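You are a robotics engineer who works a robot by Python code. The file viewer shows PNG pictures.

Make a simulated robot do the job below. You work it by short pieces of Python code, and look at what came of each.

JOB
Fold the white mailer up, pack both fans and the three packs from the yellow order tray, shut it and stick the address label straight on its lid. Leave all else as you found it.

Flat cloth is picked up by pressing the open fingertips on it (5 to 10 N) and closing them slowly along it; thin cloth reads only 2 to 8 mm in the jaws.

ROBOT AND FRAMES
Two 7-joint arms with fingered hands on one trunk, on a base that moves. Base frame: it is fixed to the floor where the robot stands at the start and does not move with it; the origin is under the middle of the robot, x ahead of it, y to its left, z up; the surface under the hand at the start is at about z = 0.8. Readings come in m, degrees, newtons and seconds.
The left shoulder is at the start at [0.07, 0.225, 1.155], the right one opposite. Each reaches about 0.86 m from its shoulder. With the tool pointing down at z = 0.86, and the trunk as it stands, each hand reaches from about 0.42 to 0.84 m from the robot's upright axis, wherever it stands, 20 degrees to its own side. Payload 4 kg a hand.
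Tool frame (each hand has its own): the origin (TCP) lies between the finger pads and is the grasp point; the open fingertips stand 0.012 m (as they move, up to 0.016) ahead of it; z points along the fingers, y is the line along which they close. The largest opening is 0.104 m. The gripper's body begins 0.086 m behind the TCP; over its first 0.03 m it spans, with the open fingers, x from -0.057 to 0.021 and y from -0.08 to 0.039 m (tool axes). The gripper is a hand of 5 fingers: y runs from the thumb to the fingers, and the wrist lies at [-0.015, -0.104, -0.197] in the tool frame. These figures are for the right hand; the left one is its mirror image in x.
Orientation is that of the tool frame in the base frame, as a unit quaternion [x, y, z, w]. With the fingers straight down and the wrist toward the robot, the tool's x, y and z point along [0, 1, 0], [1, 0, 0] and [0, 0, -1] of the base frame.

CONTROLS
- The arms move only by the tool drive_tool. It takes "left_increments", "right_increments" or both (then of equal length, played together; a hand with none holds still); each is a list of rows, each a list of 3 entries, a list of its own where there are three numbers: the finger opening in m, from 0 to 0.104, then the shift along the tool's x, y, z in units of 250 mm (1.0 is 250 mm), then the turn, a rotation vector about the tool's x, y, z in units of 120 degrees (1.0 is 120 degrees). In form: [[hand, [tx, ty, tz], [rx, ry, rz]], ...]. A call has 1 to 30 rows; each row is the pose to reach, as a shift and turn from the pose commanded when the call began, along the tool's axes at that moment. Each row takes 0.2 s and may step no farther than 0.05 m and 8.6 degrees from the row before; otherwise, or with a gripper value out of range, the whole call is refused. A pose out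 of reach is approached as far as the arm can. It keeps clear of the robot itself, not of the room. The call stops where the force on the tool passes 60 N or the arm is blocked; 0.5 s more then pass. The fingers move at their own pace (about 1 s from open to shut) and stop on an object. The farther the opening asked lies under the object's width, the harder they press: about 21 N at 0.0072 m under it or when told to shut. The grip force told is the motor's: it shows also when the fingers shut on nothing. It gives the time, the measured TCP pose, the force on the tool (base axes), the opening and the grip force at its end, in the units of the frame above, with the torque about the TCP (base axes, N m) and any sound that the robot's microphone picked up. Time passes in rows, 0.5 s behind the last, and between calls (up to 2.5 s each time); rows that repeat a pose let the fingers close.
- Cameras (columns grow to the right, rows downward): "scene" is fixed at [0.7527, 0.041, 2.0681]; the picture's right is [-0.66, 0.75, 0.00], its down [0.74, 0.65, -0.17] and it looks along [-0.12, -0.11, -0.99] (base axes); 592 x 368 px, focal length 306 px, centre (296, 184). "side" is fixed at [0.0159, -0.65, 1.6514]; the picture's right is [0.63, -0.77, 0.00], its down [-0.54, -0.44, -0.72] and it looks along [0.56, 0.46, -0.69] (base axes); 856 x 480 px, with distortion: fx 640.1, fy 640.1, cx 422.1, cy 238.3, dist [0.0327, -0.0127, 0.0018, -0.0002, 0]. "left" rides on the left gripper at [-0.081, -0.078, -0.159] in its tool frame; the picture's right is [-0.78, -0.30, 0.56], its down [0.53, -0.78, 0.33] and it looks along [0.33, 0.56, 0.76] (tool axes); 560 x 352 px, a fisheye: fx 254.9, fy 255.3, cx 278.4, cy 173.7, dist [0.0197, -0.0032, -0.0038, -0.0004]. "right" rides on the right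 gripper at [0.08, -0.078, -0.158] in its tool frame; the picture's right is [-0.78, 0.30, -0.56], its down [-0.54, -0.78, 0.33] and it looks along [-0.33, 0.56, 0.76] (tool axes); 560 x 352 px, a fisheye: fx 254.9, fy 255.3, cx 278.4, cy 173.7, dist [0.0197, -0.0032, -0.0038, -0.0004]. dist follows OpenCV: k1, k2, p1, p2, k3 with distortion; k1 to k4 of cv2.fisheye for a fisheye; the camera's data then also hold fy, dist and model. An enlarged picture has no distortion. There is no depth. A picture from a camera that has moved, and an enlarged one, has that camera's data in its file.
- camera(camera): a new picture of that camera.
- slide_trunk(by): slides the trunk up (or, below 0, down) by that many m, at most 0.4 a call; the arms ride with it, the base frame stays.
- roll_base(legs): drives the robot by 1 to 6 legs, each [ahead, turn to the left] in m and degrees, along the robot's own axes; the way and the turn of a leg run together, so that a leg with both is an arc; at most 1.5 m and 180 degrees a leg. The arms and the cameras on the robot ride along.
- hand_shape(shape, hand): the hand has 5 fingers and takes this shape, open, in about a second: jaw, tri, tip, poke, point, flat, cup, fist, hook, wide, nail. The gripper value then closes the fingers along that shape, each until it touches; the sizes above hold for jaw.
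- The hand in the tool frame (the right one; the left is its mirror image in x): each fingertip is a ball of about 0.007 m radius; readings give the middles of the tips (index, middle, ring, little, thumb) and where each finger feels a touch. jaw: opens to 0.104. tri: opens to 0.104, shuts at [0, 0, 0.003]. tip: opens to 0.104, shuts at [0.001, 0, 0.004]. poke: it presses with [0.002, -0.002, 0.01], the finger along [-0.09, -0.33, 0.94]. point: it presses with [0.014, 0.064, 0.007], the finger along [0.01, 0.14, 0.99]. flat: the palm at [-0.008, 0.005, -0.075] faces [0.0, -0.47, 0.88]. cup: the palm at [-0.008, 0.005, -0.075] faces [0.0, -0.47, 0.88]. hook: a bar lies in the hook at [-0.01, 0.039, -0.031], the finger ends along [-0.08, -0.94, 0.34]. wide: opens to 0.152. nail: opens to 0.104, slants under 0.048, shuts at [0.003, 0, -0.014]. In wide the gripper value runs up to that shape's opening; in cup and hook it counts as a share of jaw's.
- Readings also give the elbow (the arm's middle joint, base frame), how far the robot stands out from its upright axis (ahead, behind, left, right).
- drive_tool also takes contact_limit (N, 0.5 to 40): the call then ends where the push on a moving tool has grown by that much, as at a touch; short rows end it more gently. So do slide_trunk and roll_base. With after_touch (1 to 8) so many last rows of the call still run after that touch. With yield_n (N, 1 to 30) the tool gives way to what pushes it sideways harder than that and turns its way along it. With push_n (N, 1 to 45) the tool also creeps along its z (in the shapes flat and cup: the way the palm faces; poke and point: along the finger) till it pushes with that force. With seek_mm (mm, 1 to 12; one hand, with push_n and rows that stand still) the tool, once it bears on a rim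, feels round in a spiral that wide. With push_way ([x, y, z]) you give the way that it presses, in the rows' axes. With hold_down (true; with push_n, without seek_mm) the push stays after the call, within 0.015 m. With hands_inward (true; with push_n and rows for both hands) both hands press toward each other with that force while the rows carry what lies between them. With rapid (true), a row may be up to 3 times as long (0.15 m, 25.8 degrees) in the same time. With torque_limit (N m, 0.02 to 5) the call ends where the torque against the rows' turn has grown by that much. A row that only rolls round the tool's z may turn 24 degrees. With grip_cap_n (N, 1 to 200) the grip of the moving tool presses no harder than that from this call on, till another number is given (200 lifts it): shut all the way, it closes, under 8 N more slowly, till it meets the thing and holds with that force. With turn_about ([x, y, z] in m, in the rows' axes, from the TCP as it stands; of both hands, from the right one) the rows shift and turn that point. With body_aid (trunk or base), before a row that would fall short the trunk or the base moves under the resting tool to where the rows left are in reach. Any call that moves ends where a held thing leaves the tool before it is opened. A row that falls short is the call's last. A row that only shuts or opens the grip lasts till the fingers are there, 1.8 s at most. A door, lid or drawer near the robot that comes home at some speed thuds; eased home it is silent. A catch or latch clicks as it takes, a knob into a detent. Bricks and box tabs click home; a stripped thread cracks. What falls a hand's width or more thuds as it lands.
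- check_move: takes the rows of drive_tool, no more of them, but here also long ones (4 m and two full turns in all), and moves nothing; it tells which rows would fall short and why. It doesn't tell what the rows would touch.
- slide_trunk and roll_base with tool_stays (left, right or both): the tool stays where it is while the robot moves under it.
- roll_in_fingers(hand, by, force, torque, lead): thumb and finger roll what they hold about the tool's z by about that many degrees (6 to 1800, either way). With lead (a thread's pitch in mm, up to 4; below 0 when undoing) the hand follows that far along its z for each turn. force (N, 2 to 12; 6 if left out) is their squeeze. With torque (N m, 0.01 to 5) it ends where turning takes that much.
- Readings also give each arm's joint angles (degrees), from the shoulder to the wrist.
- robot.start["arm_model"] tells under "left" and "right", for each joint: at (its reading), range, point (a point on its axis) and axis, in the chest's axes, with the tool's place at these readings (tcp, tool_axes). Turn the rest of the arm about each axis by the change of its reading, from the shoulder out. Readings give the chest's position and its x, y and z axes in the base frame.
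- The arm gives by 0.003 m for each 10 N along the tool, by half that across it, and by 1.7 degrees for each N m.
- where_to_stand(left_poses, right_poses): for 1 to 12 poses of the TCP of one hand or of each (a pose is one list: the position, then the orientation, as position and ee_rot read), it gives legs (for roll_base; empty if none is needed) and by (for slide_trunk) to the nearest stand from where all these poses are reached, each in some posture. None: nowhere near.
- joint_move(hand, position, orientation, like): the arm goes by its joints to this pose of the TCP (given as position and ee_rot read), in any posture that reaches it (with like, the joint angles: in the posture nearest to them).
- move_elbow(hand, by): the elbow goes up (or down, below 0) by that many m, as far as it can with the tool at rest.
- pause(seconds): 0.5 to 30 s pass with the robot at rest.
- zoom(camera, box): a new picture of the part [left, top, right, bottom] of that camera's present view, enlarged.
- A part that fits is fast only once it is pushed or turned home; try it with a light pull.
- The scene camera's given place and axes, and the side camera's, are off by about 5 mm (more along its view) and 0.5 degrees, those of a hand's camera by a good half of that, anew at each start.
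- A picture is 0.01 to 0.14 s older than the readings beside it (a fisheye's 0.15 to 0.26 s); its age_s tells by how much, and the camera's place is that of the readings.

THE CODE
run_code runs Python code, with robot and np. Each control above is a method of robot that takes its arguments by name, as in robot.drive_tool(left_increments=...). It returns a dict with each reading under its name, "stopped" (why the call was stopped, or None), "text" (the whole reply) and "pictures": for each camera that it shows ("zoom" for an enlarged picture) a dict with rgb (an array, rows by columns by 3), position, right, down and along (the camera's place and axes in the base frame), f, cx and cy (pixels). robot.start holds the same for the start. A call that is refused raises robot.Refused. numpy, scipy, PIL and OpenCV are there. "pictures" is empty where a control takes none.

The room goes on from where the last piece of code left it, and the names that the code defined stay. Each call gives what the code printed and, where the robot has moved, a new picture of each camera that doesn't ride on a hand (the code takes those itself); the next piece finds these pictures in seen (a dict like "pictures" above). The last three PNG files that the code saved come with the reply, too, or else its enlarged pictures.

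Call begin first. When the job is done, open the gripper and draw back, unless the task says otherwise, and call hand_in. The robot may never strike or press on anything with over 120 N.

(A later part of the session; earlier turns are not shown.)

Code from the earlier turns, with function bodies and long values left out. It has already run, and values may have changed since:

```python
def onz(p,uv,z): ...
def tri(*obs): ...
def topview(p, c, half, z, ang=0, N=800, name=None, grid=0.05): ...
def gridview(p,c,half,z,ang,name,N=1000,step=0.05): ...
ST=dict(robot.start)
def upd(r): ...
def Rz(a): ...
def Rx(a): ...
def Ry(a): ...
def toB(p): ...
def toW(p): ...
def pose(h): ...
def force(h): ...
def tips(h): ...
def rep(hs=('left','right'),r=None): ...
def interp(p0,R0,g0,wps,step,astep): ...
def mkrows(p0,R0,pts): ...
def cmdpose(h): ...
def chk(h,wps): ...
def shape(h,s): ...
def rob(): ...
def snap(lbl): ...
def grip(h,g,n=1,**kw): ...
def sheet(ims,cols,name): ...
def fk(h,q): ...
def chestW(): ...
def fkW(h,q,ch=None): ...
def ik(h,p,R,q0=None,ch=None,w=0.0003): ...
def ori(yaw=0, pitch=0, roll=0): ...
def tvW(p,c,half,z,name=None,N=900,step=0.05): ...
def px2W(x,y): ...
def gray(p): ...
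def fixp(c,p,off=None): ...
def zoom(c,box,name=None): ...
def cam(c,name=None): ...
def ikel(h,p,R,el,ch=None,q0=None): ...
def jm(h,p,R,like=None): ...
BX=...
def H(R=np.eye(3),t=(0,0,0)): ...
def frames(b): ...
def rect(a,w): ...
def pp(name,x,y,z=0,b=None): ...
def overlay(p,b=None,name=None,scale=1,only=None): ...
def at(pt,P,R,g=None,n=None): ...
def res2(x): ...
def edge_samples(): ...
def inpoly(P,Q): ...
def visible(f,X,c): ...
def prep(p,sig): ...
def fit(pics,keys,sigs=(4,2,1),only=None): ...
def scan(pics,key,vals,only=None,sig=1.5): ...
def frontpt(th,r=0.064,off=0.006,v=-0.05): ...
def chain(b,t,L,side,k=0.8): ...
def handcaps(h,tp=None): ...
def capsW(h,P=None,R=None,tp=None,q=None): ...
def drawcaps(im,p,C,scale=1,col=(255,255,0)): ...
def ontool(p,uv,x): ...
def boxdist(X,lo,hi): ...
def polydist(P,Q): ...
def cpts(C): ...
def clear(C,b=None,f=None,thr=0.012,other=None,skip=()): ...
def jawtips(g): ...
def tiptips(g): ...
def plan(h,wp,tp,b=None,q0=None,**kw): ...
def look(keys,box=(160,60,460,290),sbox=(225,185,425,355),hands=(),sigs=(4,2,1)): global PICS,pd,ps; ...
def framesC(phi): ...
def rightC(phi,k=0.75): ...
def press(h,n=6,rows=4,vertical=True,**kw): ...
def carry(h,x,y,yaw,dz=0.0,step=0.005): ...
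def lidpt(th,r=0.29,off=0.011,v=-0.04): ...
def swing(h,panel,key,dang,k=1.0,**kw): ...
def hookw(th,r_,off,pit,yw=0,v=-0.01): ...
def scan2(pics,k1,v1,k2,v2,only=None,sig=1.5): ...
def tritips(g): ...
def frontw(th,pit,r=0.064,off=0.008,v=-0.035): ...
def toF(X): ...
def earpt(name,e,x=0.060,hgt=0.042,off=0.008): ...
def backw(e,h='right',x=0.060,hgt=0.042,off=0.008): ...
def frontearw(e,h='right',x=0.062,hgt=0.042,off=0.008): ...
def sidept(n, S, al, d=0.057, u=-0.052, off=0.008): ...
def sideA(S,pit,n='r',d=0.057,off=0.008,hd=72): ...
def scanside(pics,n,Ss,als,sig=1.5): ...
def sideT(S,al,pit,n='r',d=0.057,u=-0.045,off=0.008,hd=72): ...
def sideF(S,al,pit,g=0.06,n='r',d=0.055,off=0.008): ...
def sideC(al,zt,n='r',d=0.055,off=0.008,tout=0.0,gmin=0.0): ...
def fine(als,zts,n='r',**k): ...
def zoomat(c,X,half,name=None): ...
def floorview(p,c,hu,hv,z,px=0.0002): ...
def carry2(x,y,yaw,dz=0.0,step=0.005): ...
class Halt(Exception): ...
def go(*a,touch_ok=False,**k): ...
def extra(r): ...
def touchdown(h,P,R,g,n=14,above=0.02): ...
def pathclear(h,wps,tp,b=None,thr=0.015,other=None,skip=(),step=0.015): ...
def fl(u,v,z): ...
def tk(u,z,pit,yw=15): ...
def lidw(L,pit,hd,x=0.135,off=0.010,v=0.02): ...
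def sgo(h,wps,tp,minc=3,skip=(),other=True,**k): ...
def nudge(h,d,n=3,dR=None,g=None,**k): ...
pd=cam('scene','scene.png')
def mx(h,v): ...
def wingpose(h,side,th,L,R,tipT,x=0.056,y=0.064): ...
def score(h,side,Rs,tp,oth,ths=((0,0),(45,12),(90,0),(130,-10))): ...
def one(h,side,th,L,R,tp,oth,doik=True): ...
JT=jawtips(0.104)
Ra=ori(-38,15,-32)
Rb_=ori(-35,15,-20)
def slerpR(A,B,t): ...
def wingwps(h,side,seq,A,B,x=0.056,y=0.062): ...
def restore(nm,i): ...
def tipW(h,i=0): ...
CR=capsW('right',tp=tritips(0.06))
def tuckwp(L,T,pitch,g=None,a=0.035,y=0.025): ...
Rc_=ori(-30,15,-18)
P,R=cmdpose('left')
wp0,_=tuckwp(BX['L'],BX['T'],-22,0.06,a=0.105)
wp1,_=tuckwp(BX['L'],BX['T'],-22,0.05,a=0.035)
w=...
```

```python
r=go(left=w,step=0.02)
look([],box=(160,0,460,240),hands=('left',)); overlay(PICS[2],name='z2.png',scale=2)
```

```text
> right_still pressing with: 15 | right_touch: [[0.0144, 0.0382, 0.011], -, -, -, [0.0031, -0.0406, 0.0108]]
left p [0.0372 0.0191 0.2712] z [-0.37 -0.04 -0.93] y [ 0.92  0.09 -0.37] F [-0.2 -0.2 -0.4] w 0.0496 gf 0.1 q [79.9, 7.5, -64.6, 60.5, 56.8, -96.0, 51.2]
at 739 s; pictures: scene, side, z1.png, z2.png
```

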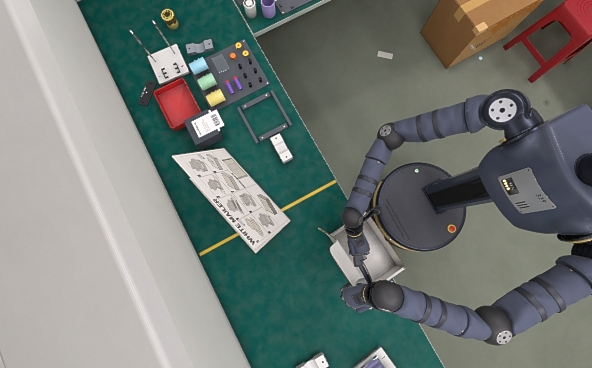

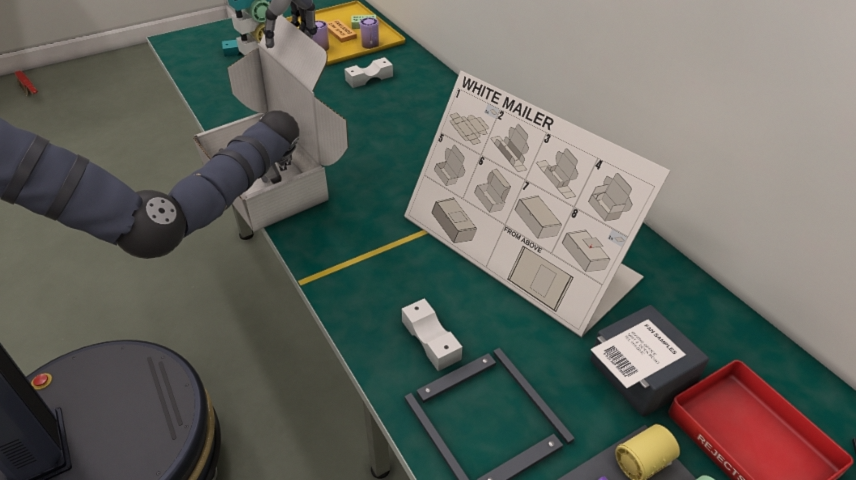

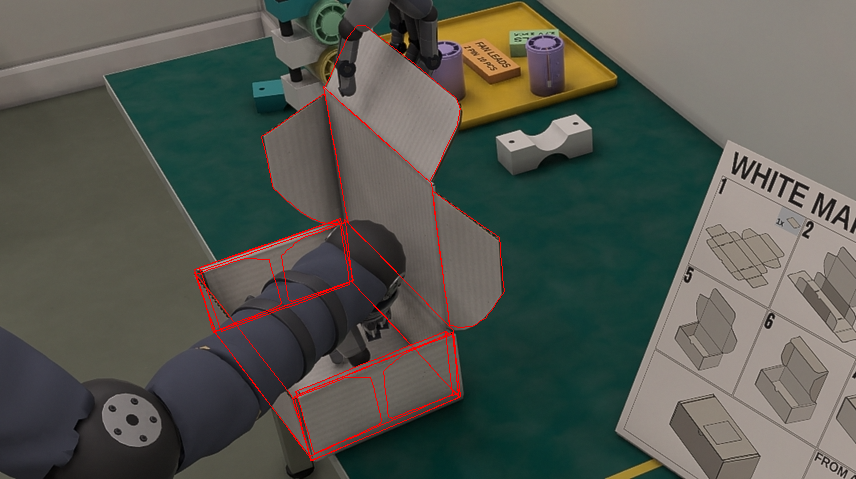

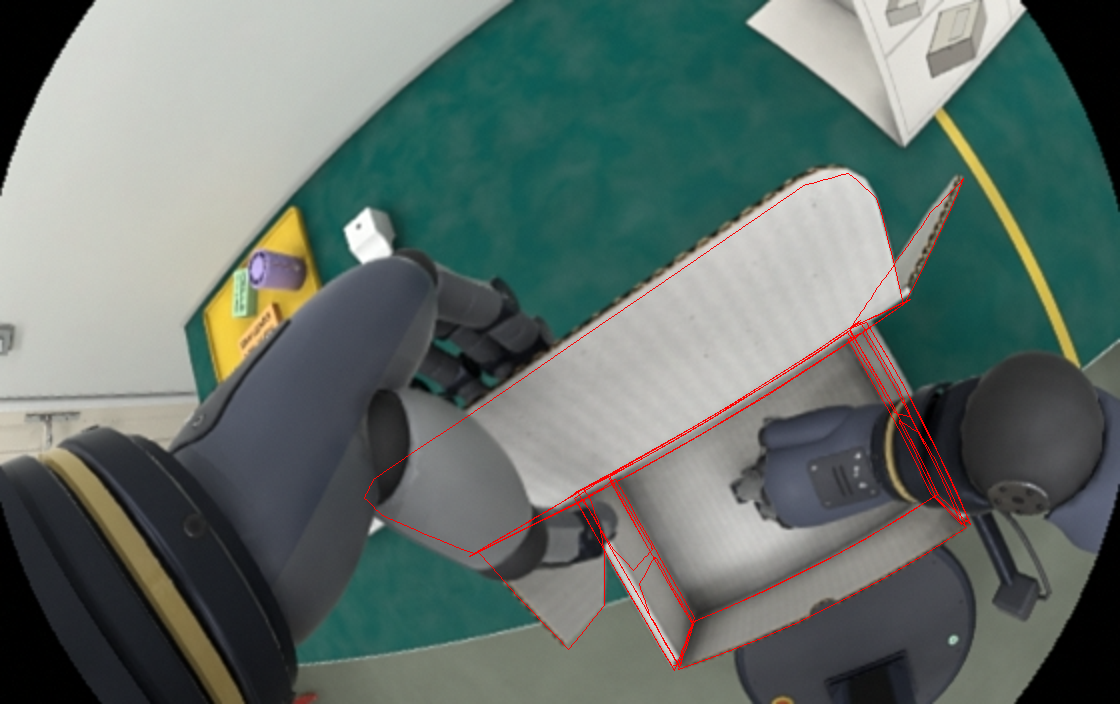

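```python
r=grip('left',0.0,2,grip_cap_n=12)
for L,T,pi in [(1,-26,-8),(0,-15,4),(-2,-5,14),(-5,5,23),(-10,17,31),(-15,30,37)]:
    wp,b=tuckwp(L,T,pi,0.0); r=go(left=[wp],step=0.008,astep=4,quiet=True); print(L,T,force('left').round(1),np.round(ST['left_moment'],2),ST['left_width'],force('right').round(1))
BX.update(L=-15,T=30)
look([],box=(160,0,460,240),hands=('left',)); scan2(PICS,'L',np.arange(-25,4,2.),'T',np.arange(-10,46,3.),only=['L','T','wl','wr']); overlay(PICS[2],name='z2.png',scale=2); overlay(pd,name='z1.png')
```

```text
1 -26 [-1.   0.8  3.7] [-0.07  0.16 -0.14] 0.0 [-2.  -0.7 13.7]
0 -15 [-0.5 -0.6  5.4] [ 0.04  0.15 -0.13] 0.0 [-0.9 -0.9 13.5]
-2 -5 [-0.7  1.5  4.4] [ 0.06  0.11 -0.23] 0.0 [-1.5 -0.5 14.1]
-5 5 [-0.1  0.8  5. ] [ 0.13  0.08 -0.21] 0.0 [-0.8  0.2 14.5]
-10 17 [0.1 1.9 2.7] [ 0.13  0.06 -0.21] 0.0 [-1.5  0.1 13.5]
-15 30 [-0.2  1.2  1.7] [ 0.12  0.12 -0.27] 0.0 [-2.1 -0.3 15.2]
L T (np.float64(301.8494727903811), np.float64(-17.0), np.float64(41.0))
at 747 s; pictures: scene, side, z2.png, z1.png
```

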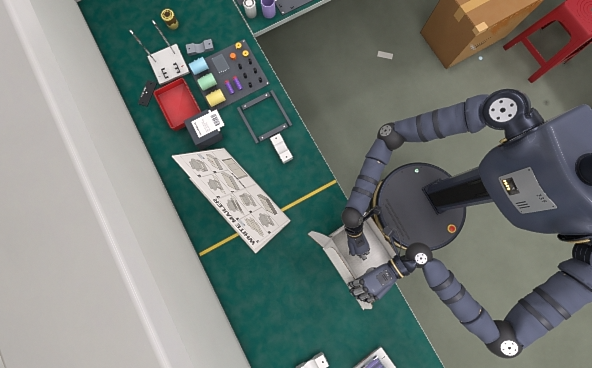

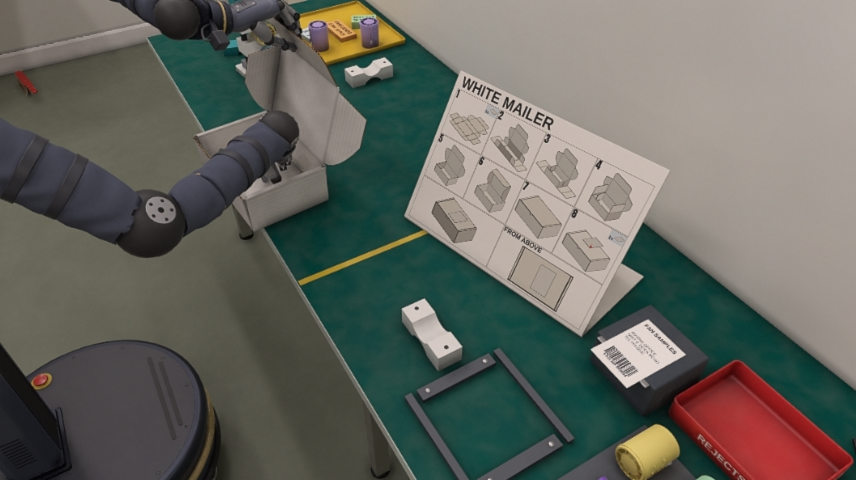

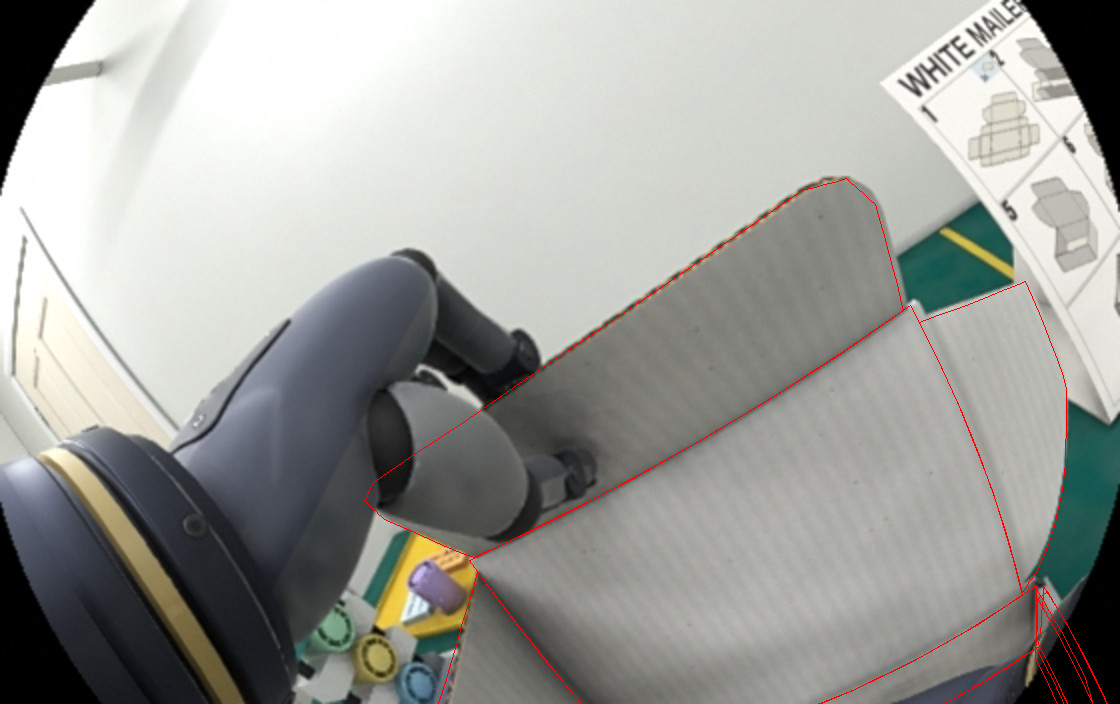

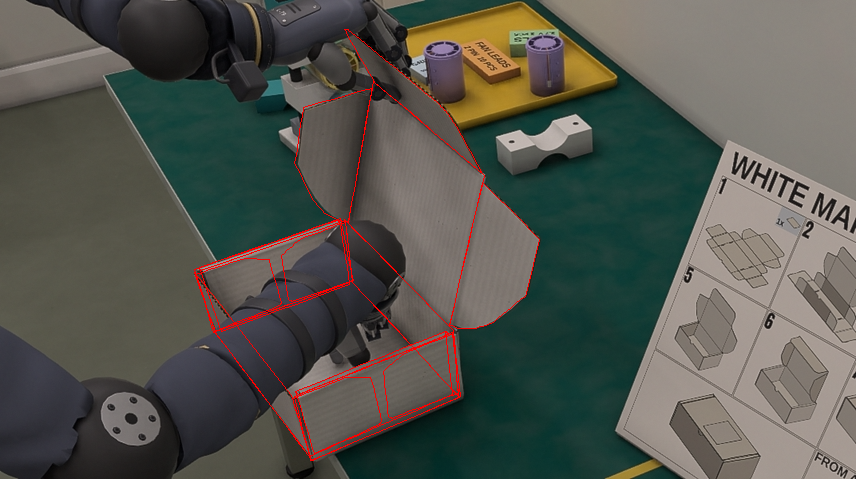

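```python
Pc,Rc=cmdpose('left'); loc=np.linalg.inv(frames(BX)['T'])@np.r_[Pc,1]; print(loc)
def tw(L,T,pi): 
    b={**BX,'L':L,'T':T}; return (pp('T',loc[0],loc[1],loc[2],b),ori(BX['yaw'],pi),0.0)
for L,T,pi in [(-24,53,42),(-31,65,46),(-38,77,49),(-44,88,51),(-49,97,52)]:
    r=go(left=[tw(L,T,pi)],step=0.008,astep=4,quiet=True); print(L,T,force('left').round(1),np.round(ST['left_moment'],2),ST['left_width'],force('right').round(1),r['stopped'])
BX.update(L=-49,T=97)
look([],box=(160,0,460,240),hands=('left',)); scan2(PICS,'L',np.arange(-60,-38,2.),'T',np.arange(80,112,2.),only=['L','T','wl','wr']); overlay(PICS[2],name='z2.png',scale=2); overlay(pd,name='z1.png')
```

```text
[ 0.0376  0.0247 -0.0042  1.    ]
-24 53 [-1.2  2.2  2.9] [ 0.13  0.14 -0.27] 0.0 [-1.8 -0.8 13.8] None
-31 65 [0.3 2.4 3.1] [ 0.2   0.03 -0.26] 0.0 [-0.7 -0.6 14.5] None
-38 77 [0.3 2.8 3.6] [ 0.21  0.05 -0.21] 0.0 [-1.3 -1.4 15. ] None
-44 88 [0.6 2.6 4.2] [ 0.14 -0.02 -0.18] 0.0 [-1.8 -1.3 14.3] None
-49 97 [1.5 1.9 2.8] [ 0.12  0.   -0.15] 0.0 [-1.3 -1.  14. ] None
L T (np.float64(302.4349975977568), np.float64(-50.0), np.float64(98.0))
at 752 s; pictures: scene, side, z2.png, z1.png
```

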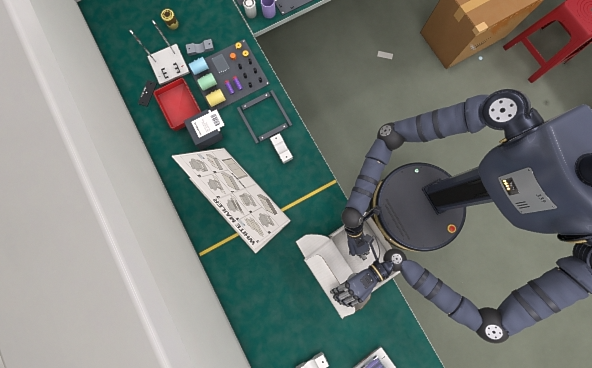

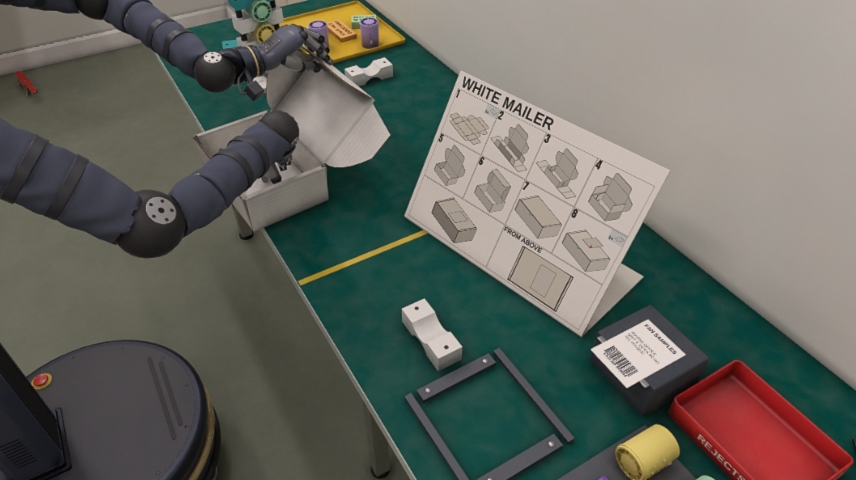

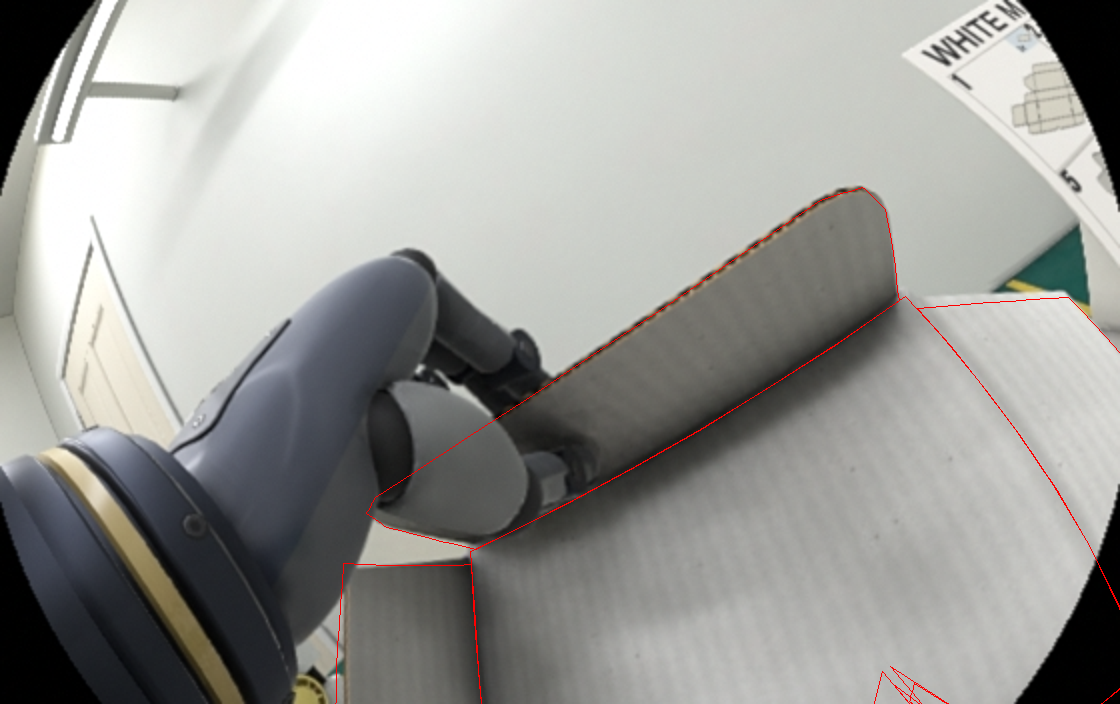

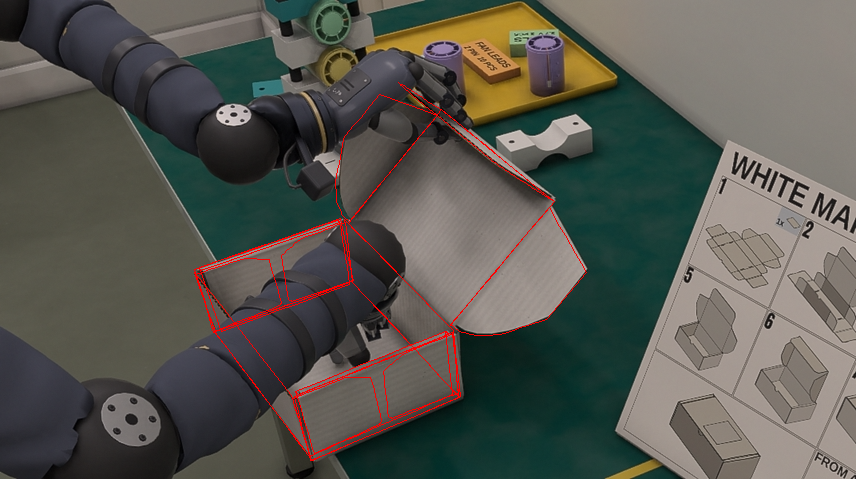

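```python
r=go(left=[tw(-42,86,47),tw(-33,72,40)],step=0.008,astep=4)
r=grip('left',0.04,2)
P,R=cmdpose('left'); print(extra(r))
r=go(left=[(P-R[:,2]*0.075,R,0.04)],step=0.015)
BX.update(L=-30,T=70)
look([],box=(160,0,460,240),hands=('left',)); scan2(PICS,'L',np.arange(-44,-14,2.),'T',np.arange(56,90,2.),only=['L','T','wl','wr']); fit(PICS,['x','y','yaw','B','L','T','wl','wr'],(2,1)); overlay(PICS[2],name='z2.png',scale=2); overlay(pd,name='z1.png')
```

```text
> left_touch: [[-0.0045, -0.0015, 0.0041], [0.0107, -0.0023, 0.002], [0.0263, -0.0019, -0.0017], [0.0428, -0.0024, -0.013], [0.0002, -0.0045, 0.0029]] | right_still pressing with: 15 | right_touch: [[0.0141, 0.0374, 0.0109], -, -, -, [0.0031, -0.041, 0.0114]]
left p [0.0878 0.022  0.2446] z [ 0.64  0.06 -0.76] y [0.76 0.07 0.64] F [0.4 2.2 1.3] w 0.0 gf 12.4 q [68.5, 19.1, -86.5, 91.3, -7.8, -77.2, 90.6]
left_mean force: [0.41, 1.0, 1.11] | right_mean force: [-1.83, 0.25, 14.65] | right_still pressing with: 15 | right_touch: [[0.0131, 0.0388, 0.0118], -, -, -, [0.0033, -0.0413, 0.0106]]
  > right_still pressing with: 15 | right_touch: [[0.0139, 0.0393, 0.0108], -, -, -, [0.0025, -0.0412, 0.0112]]
left p [0.0403 0.0165 0.3012] z [ 0.64  0.06 -0.76] y [0.76 0.08 0.65] F [ 0.  -0.6 -0.1] w 0.0414 gf 0.0 q [71.6, 21.0, -83.9, 104.6, -3.8, -88.6, 86.3]
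L T (np.float64(310.54748063712265), np.float64(-20.0), np.float64(56.0))
{'x': -0.0683, 'y': -0.0196, 'yaw': 5.8, 'B': 86.7, 'L': -19.6, 'T': 53.5, 'wl': 89.2, 'wr': -20.5} 650
at 757 s; pictures: scene, side, z2.png, z1.png
```

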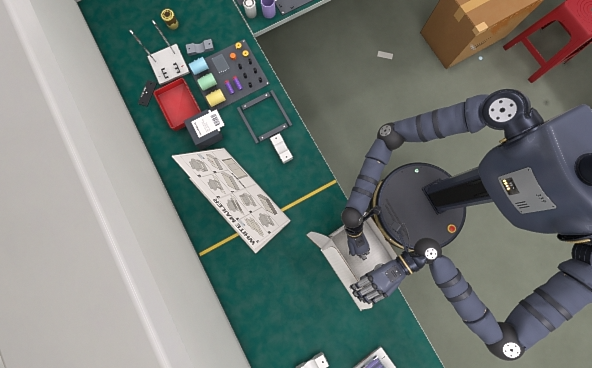

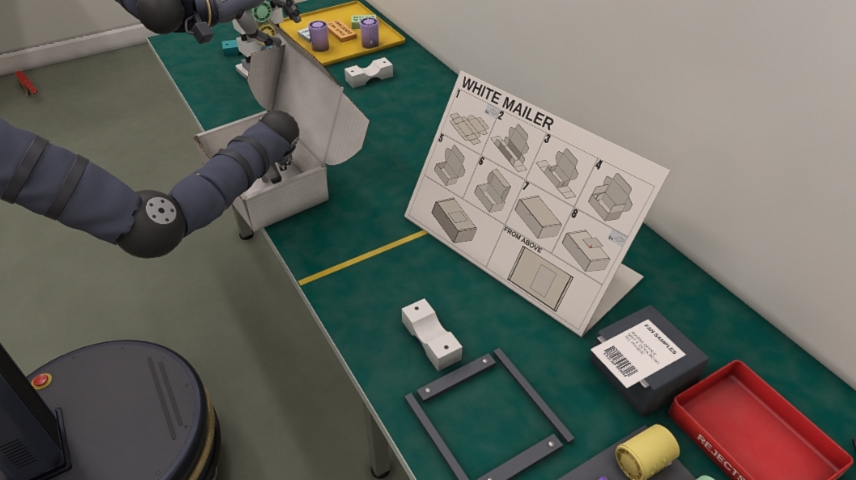

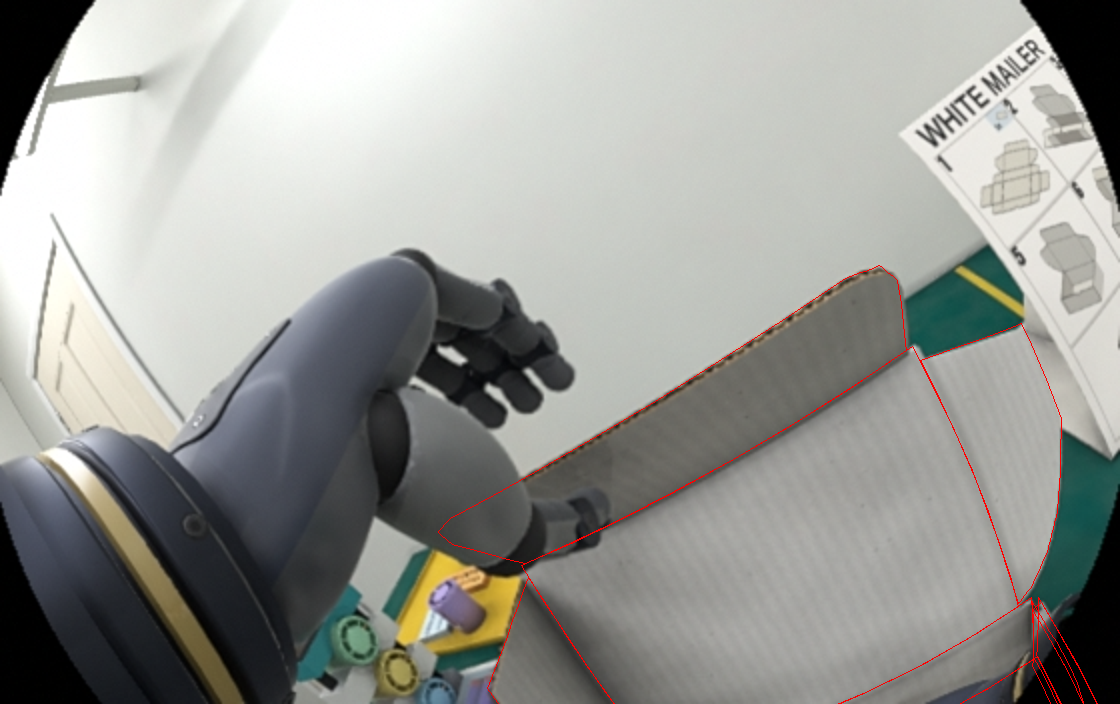

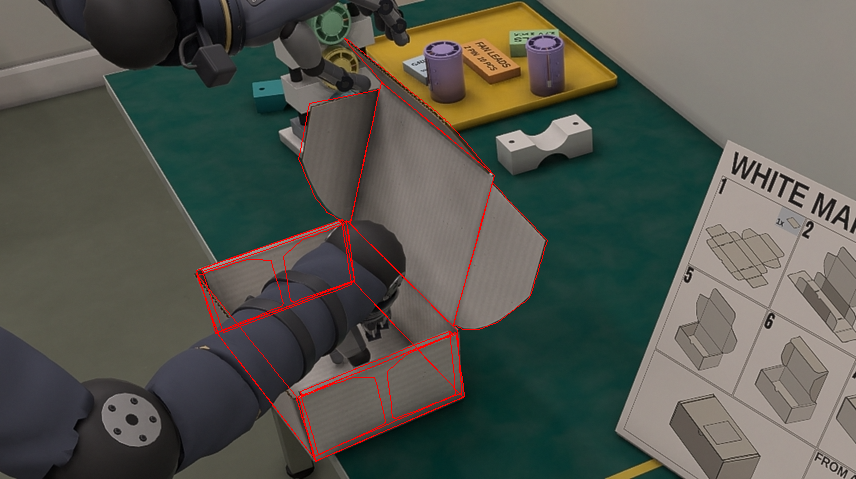

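```python
BX.update(x=-0.0698,y=-0.0178,yaw=5.3)
TT=tritips(0.06); res=[]
for u in(-0.085,-0.07,-0.055):
  for v in(-0.01,0.01,0.03):
    for hd in(-70,-50,-30):
        P_=np.array([u,v,0.016]); R_=ori(hd,0); m=99; cc=None
        for L in(-20,20):
            c=clear(capsW('left',P_,R_,TT),{**BX,'L':L,'wr':125},thr=0.04,skip=('floor','table'))
            if c and min(c.values())<m: m=min(c.values()); cc=list(c.items())[:3]
        res.append((m,u,v,hd,cc))
res.sort(key=lambda x:-x[0])
for x in res[:6]: print(x)
for th,L in((-20,-20),(40,10),(130,-10)):
    res=[]
    for yaw in(80,65,50,35):
      for pitch in (-10,5,20,35):
        for roll in(30,15,0):
            m,c,_=one('right','r',th,L,ori(yaw+10,pitch,roll),JT,None,False); res.append((m,yaw+10,pitch,roll))
    res.sort(key=lambda x:-x[0]); print(th)
    for x in res[:6]:
        m,c,q=one('right','r',th,L,ori(*x[1:]),JT,None); print('  ',x,m,c,q.round(0))
```

```text
(20, -0.07, -0.01, -30, [('cuff-wl', 20), ('f1-B', 24), ('th-F', 25)])
(12, -0.085, 0.01, -30, [('th-F', 12), ('f1-B', 37)])
(10, -0.085, -0.01, -30, [('th-F', 10), ('f1-B', 39)])
(9, -0.055, -0.01, -30, [('f1-B', 9), ('f3-B', 20), ('f3-L', 23)])
(5, -0.085, 0.03, -30, [('cuff-wl', 5), ('palm-wl', 9), ('th-F', 13)])
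(4, -0.07, 0.01, -30, [('cuff-wl', 4), ('f1-B', 22), ('palm-wl', 23)])
-20
   (-3, 90, -10, 30) -99 None [ 78.   8. -64.   7.  90. -93. -85.]
   (-6, 45, 20, 15) -6 [('f3-wr', 28), ('f0w', -6)] [ 40.  36. -36.  68.  95. -51. -42.]
   (-7, 90, 5, 30) -99 None [ 75.  12. -59.   7. 100. -92. -85.]
   (-7, 90, 20, 30) -99 None [ 70.  16. -47.   7. 104. -91. -86.]
   (-7, 90, 35, 0) -99 None [  65.   18.  -47.    7.  121.  -86. -115.]
   (-7, 75, 35, 15) -99 None [ 62.  18. -39.   7. 118. -84. -97.]
40
   (40, 90, 20, 30) -99 None [  68.   17.  -40.    7.   98. -104.  -86.]
   (40, 90, 20, 15) 40 [] [ 62.  22. -40.  23. 101. -98. -90.]
   (40, 90, 20, 0) 40 [] [ 52.  31. -38.  48. 104. -87. -91.]
   (40, 90, 35, 30) -99 None [  62.   19.  -39.    7.  111. -103.  -88.]
   (40, 90, 35, 15) -99 None [  62.   19.  -30.    7.  104. -102. -101.]
   (40, 90, 35, 0) 40 [] [  53.   25.  -30.   27.  110.  -95. -106.]
130
   (18, 45, 20, 0) 18 [('f3-wr', 18), ('f2-L', 23)] [ 21.  36. -26. 106.  57. -51. -17.]
   (17, 45, 20, 15) 17 [('f3-wr', 17), ('f2-L', 21)] [ 27.  42. -34.  99.  77. -46. -15.]
   (17, 45, 35, 0) 17 [('th-Sr', 17), ('th-Ar', 20)] [ 12.  36. -24. 102.  73. -31. -37.]
   (15, 45, 20, 30) 15 [('f3-wr', 15), ('f3-L', 18)] [ 30.  42. -38.  91.  95. -46. -19.]
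   (14, 45, 5, 0) 14 [('f3-wr', 14), ('f3-L', 20)] [ 36.  37. -38. 104.  55. -66.  -5.]
   (12, 45, 5, 15) 12 [('f3-wr', 12), ('f3-L', 16)] [ 41.  41. -43.  95.  76. -62.  -7.]
at 757 s; pictures: none, as the robot has not moved
```

```python
P,R=cmdpose('left')
w=[(P+[-0.04,0.02,0.03],R,0.05),(np.array([-0.07,0.10,0.32]),ori(-10,15),0.06),(np.array([-0.10,0.10,0.26]),ori(-30,0),0.06)]
sgo('left',w,jawtips(0.05),minc=8)
shape('left','tri')
P,R=pose('right'); R0=ori(88,0)
r=go(right=[(P+[0,0,0.02],R0,0.06)],step=0.01)
w=[(P+[-0.01,-0.005,0.115],R0,0.06),(np.array([-0.09,-0.17,0.15]),ori(65,10,10),0.06),(np.array([-0.08,-0.24,0.15]),ori(48,17,25),0.06)]
sgo('right',w,tritips(0.06),minc=5,skip=('floor','table'))
shape('right','jaw')
look(['x','y','yaw','B','F','L','T','wl','wr'],box=(160,0,460,240),hands=('left','right'),sigs=(2,1)); overlay(PICS[2],name='z2.png',scale=2); overlay(PICS[3],name='z3.png',scale=2)
```

```text
left path 16 {}
  > right_still pressing with: 15 | right_touch: [[0.0138, 0.0389, 0.0116], -, -, -, [0.0028, -0.041, 0.0112]]
left p [-0.1005  0.1012  0.262 ] z [-0.01 -0.   -1.  ] y [ 0.86 -0.51 -0.  ] F [ 0.8  0.7 -0.1] w 0.0581 gf 0.0 q [75.1, 48.0, -73.5, 120.9, 60.1, -71.6, 42.7]
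right p [-0.0583 -0.0583  0.0295] z [ 0.   -0.02 -1.  ] y [ 0.03  1.   -0.02] F [-0.3 -0.3 -0.3] w 0.0591 gf 0.1 q [46.1, 22.5, -57.9, 72.4, 78.3, -65.1, -56.5]
right path 20 {'th-Ir': (11, 0)}
right p [-0.0798 -0.24    0.1515] z [-0.1   0.49 -0.87] y [0.74 0.62 0.27] F [ 1.1 -0.6 -0.2] w 0.0591 gf 0.0 q [25.5, 54.5, -30.7, 92.0, 106.9, -54.2, -32.0]
{'x': -0.0675, 'y': -0.0182, 'yaw': 5.3, 'B': 86.7, 'F': 86.0, 'L': -19.6, 'T': 54.5, 'wl': 92.0, 'wr': -20.8} 1267
at 768 s; pictures: scene, side, z1.png, z2.png, z3.png
```

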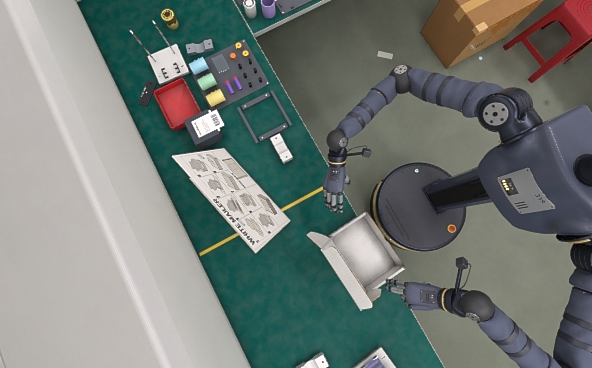

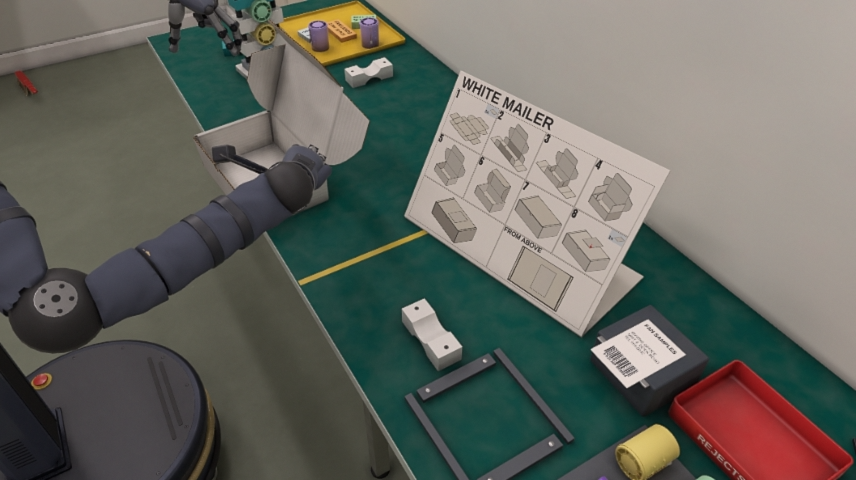

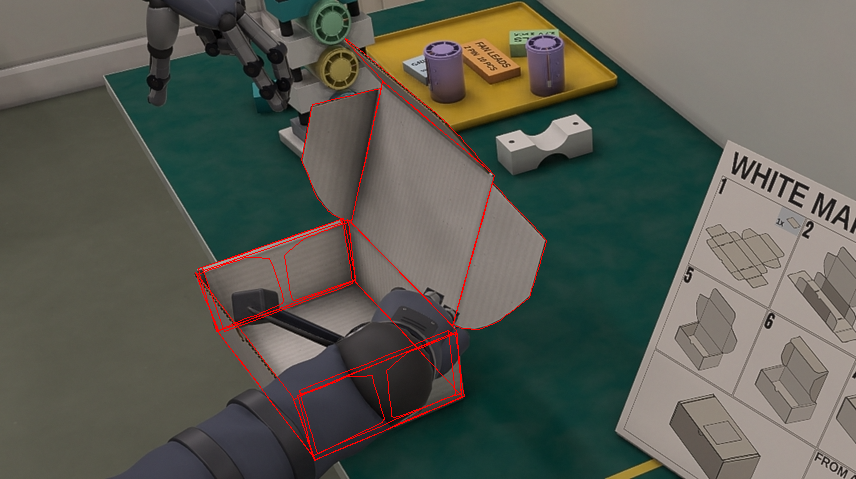

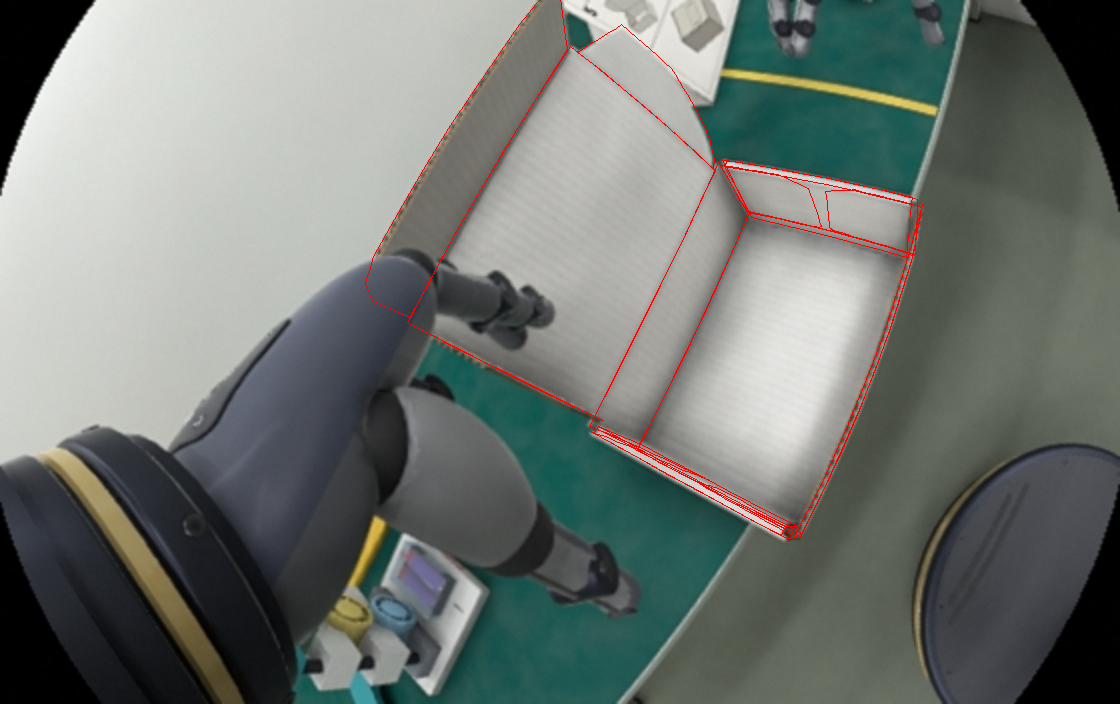

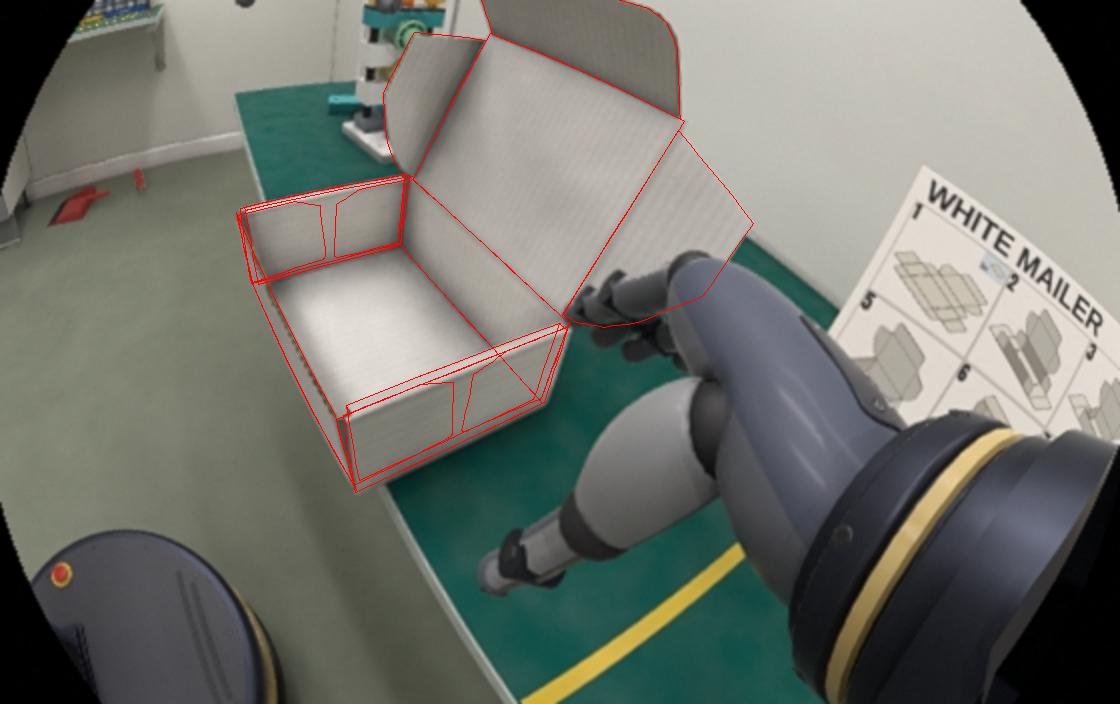

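```python
a=zoomat('left',fl(0,-0.117,0.03),55,'z1.png'); b_=zoomat('right',fl(0,0.117,0.03),55,'z2.png')
```

```text
px [411. 110.]
px [165. 121.]
at 771 s; pictures: z1.png, z2.png
```

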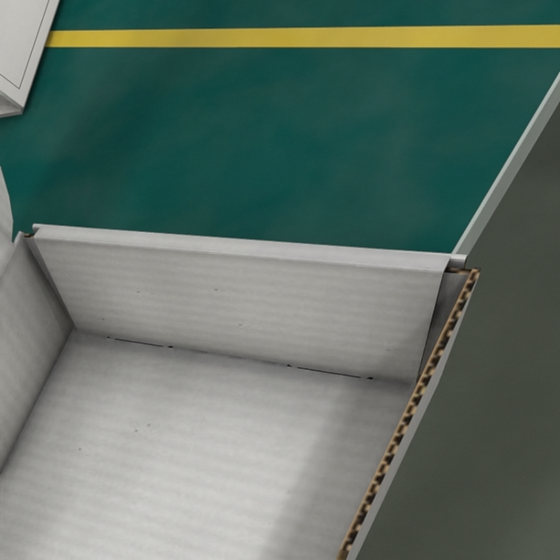

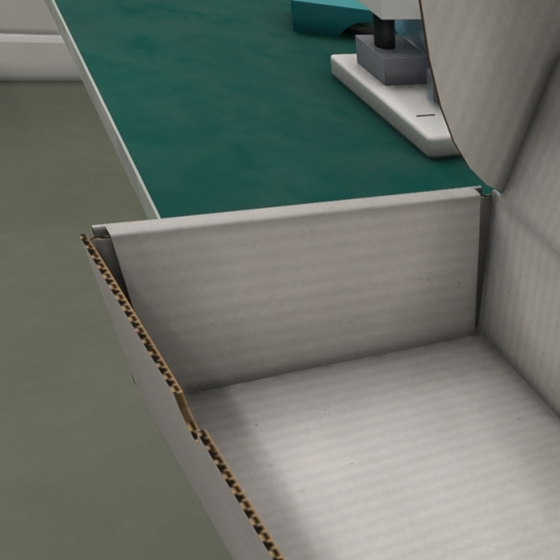

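```python
Rl=ori(-30,0); Pl=np.array([-0.068,-0.008,0.016])
w=[(np.array([-0.075,0.0,0.16]),Rl,0.06),(Pl+[0,0,0.04],Rl,0.06)]
sgo('left',w,tritips(0.06),minc=8,skip=('floor','table'))
touchdown('left',Pl,Rl,0.06,n=16)
CL=capsW('left',tp=tritips(0.06))
Ra=ori(52,17,25); Rb_=ori(42,15,18)
IXR=JT[0]
X0=pp('wr',0.056,0.058,-0.026); X1=pp('wr',0.080,0.052,-0.022); X2=pp('wr',0.090,0.054,0.025)
w=[at(IXR,X2+[-0.03,0,0.0],Ra,0.104),at(IXR,X2,Ra,0.104),at(IXR,X1,Ra,0.104),at(IXR,X0,Ra,0.104)]
wst=pathclear('right',w,JT,other=CL,thr=0.05); print(chk('right',w))
```

```text
left path 17 {}
left p [-0.0685 -0.0086  0.0593] z [ 0.  0. -1.] y [ 0.87 -0.5  -0.  ] F [-0.3  0.7  0.8] w 0.0607 gf 0.0 q [57.5, 25.4, -86.0, 95.6, 31.3, -57.1, 51.5]
 press left_mean force: [-0.03, 1.46, 13.91] | left_still pressing with: 16 | left_touch: [[-0.0139, 0.0401, 0.0128], [0.0112, 0.0364, 0.0124], -, -, [-0.0036, -0.0443, 0.0124]] | right_mean force: [0.06, 0.0, -0.1] None
left p [-0.0674 -0.0086  0.0147] z [ 0.01  0.   -1.  ] y [ 0.87 -0.5   0.  ] F [ 0.6  1.9 17.1] w 0.0618 gf 0.0 q [53.2, 23.5, -86.6, 89.4, 27.3, -51.9, 51.1]
right path 15 {'f0-wr': (-9, 14), 'f1-wr': (9, 14), 'f2-wr': (26, 14), 'palm-wr': (35, 14), 'f3-wr': (41, 14), 'f3-board': (46, 12)}
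every row is in reach
right fingertips at the last pose, as now bent (base frame): [[0.731, 0.089, 0.92], [0.739, 0.076, 0.912], [0.747, 0.062, 0.908], [0.751, 0.039, 0.917], [0.63, 0.038, 0.887]]
at 783 s; pictures: scene, side
```

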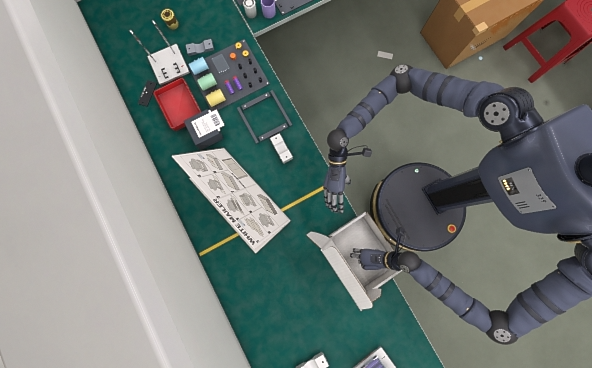

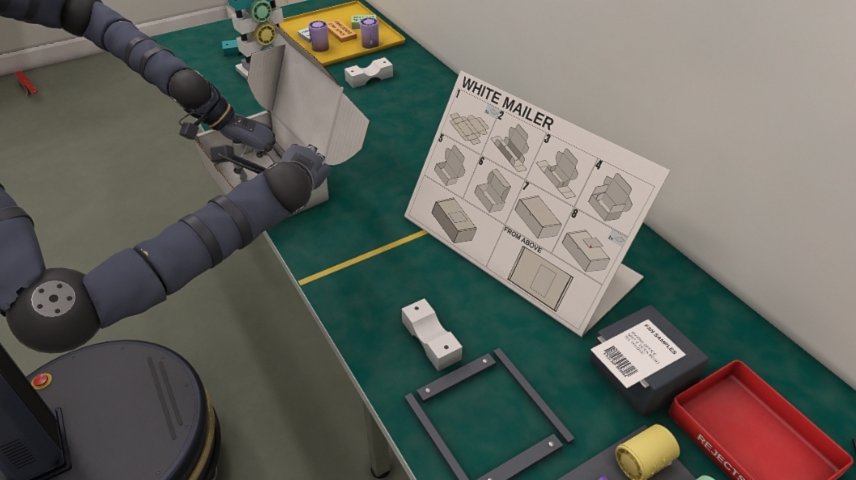

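```python
for o in[(52,17,25),(62,20,20),(62,30,15),(55,30,15),(70,25,10)]:
  for dz in(-0.026,-0.036):
    wp=at(IXR,pp('wr',0.056,0.056,dz),ori(*o)); print(o,dz,end=' '); plan('right',wp,JT,thr=0.035,other=CL)
```

```text
(52, 17, 25) -0.026 right [ 0.059 -0.206  0.104] q [ 53.  26. -38.  38. 103. -68. -56.]  {'f0-wr': -9, 'f1-wr': 9, 'f2-wr': 26, 'palm-wr': 35}
(52, 17, 25) -0.036 right [ 0.068 -0.202  0.1  ] q [ 55.  23. -38.  32. 103. -69. -58.]  {'f0-wr': -6, 'f1-wr': 14, 'palm-wr': 26, 'f2-wr': 31}
(62, 20, 20) -0.026 right [ 0.068 -0.211  0.101] q [ 65.  16. -36.   7. 102. -78. -81.]  {'f0-wr': -9, 'f1-wr': 8, 'f2-wr': 26, 'palm-wr': 35}
(62, 20, 20) -0.036 right [ 0.077 -0.207  0.098] q [ 65.  15. -34.   7. 100. -77. -81.] ('ERR', np.float64(0.0037), np.float64(1.2)) {'f0-wr': -6, 'f1-wr': 14, 'palm-wr': 27, 'f2-wr': 32}
(62, 30, 15) -0.026 right [ 0.069 -0.207  0.092] q [ 53.  22. -31.  26. 109. -72. -82.]  {'f0-wr': -8, 'f1-wr': 4, 'f2-wr': 24}
(62, 30, 15) -0.036 right [ 0.078 -0.203  0.088] q [ 58.  18. -30.  15. 109. -73. -88.]  {'f0-wr': -7, 'f1-wr': 10, 'f2-wr': 29, 'palm-wr': 35}
(55, 30, 15) -0.026 right [ 0.064 -0.204  0.092] q [ 43.  27. -30.  46. 109. -60. -71.]  {'f0-wr': -7, 'f1-wr': 2, 'f2-wr': 22}
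(55, 30, 15) -0.036 right [ 0.072 -0.199  0.088] q [ 45.  25. -30.  42. 109. -61. -73.]  {'f0-wr': -9, 'f1-wr': 7, 'f2-wr': 25}
(70, 25, 10) -0.026 right [ 0.078 -0.213  0.097] q [ 64.  16. -33.   7. 103. -78. -95.] ('ERR', np.float64(0.0045), np.float64(1.4)) {'f0-wr': -8, 'f1-wr': 2, 'f2-wr': 22}
(70, 25, 10) -0.036 right [ 0.087 -0.209  0.093] q [ 64.  16. -33.   7. 103. -77. -95.] ('ERR', np.float64(0.008), np.float64(2.5)) {'f0-wr': -7, 'f1-wr': 9, 'f2-wr': 28, 'palm-wr': 30}
at 783 s; pictures: none, as the robot has not moved
```

```python
Ra=ori(52,22,22)
X1=pp('wr',0.082,0.052,-0.024); X2=pp('wr',0.092,0.054,0.025); X0=pp('wr',0.066,0.056,-0.026)
w=[at(IXR,X2+[-0.03,0,0.0],Ra,0.104),at(IXR,X2,Ra,0.104),at(IXR,X1,Ra,0.104),at(IXR,X0,Ra,0.104)]
wst=pathclear('right',w,JT,other=CL,thr=0.04)
r=go(right=w,step=0.015)
w=wingwps('right','r',[(-17,-17),(-8,-9),(2,0),(12,8),(25,12)],Ra,Rb_,x=0.058,y=0.058)
for wp in w:
    r=go(right=[wp],step=0.008,quiet=True); print(force('right').round(1),tipW('right').round(4),extra(r))
BX.update(L=12,wr=20)
look([],box=(160,0,460,240),hands=('right',)); scan2(PICS,'L',np.arange(0,30,2.),'wr',np.arange(-4,40,3.),only=['L','T','wl','wr']); overlay(PICS[2],name='z2.png',scale=2); overlay(pd,name='z1.png')
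```

```text
right path 15 {'f0-wr': (-3, 14), 'f1-wr': (15, 14), 'f2-wr': (33, 14)}
  > left_still pressing with: 16 | left_touch: [[-0.0119, 0.0374, 0.0119], [0.012, 0.0355, 0.0115], -, -, [-0.0034, -0.0442, 0.0108]]
right p [ 0.0658 -0.2128  0.0956] z [-0.05  0.51 -0.86] y [0.68 0.64 0.34] F [ 0.6  0.6 -0.1] w 0.0959 gf 0.1 q [49.2, 26.1, -33.2, 39.6, 103.9, -65.2, -60.6]
[ 0.8 -1.5 -0.6] [ 0.077  -0.1729  0.1307] left_still pressing with: 16 | left_touch: [[-0.0118, 0.0367, 0.0111], [0.012, 0.0349, 0.0125], -, -, [-0.0033, -0.0447, 0.0108]] | right_touch: [[0.0142, 0.047, -0.0224], -, -, -, -]
[ 0.9 -0.4 -0.5] [ 0.0591 -0.1811  0.1358] left_still pressing with: 16 | left_touch: [[-0.0118, 0.0368, 0.0112], [0.0117, 0.0343, 0.0121], -, -, [-0.0027, -0.044, 0.011]] | right_touch: [[0.0137, 0.0468, -0.0208], -, -, -, -]
[ 0.9  0.9 -0.6] [ 0.0368 -0.1875  0.1374] left_still pressing with: 16 | left_touch: [[-0.0116, 0.037, 0.0114], [0.0122, 0.0353, 0.0119], -, -, [-0.0027, -0.0434, 0.0108]] | right_touch: [[0.0118, 0.0432, -0.0126], -, -, -, -]
[ 1.   0.2 -0.8] [ 0.0232 -0.1872  0.1378] left_still pressing with: 16 | left_touch: [[-0.0116, 0.0375, 0.0111], [0.0126, 0.0351, 0.0121], -, -, [-0.0025, -0.0433, 0.0112]] | right_touch: [[0.0115, 0.0462, -0.0119], -, -, -, -]
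[ 1.7 -0.5 -1.1] [ 0.005  -0.1902  0.1347] left_still pressing with: 16 | left_touch: [[-0.012, 0.037, 0.0113], [0.0116, 0.0347, 0.0126], -, -, [-0.0031, -0.0449, 0.0111]] | right_touch: [[0.0091, 0.0551, 0.0094], -, -, -, -]
L wr (np.float64(324.5880949302035), np.float64(8.0), np.float64(26.0))
at 798 s; pictures: scene, side, z2.png, z1.png
```

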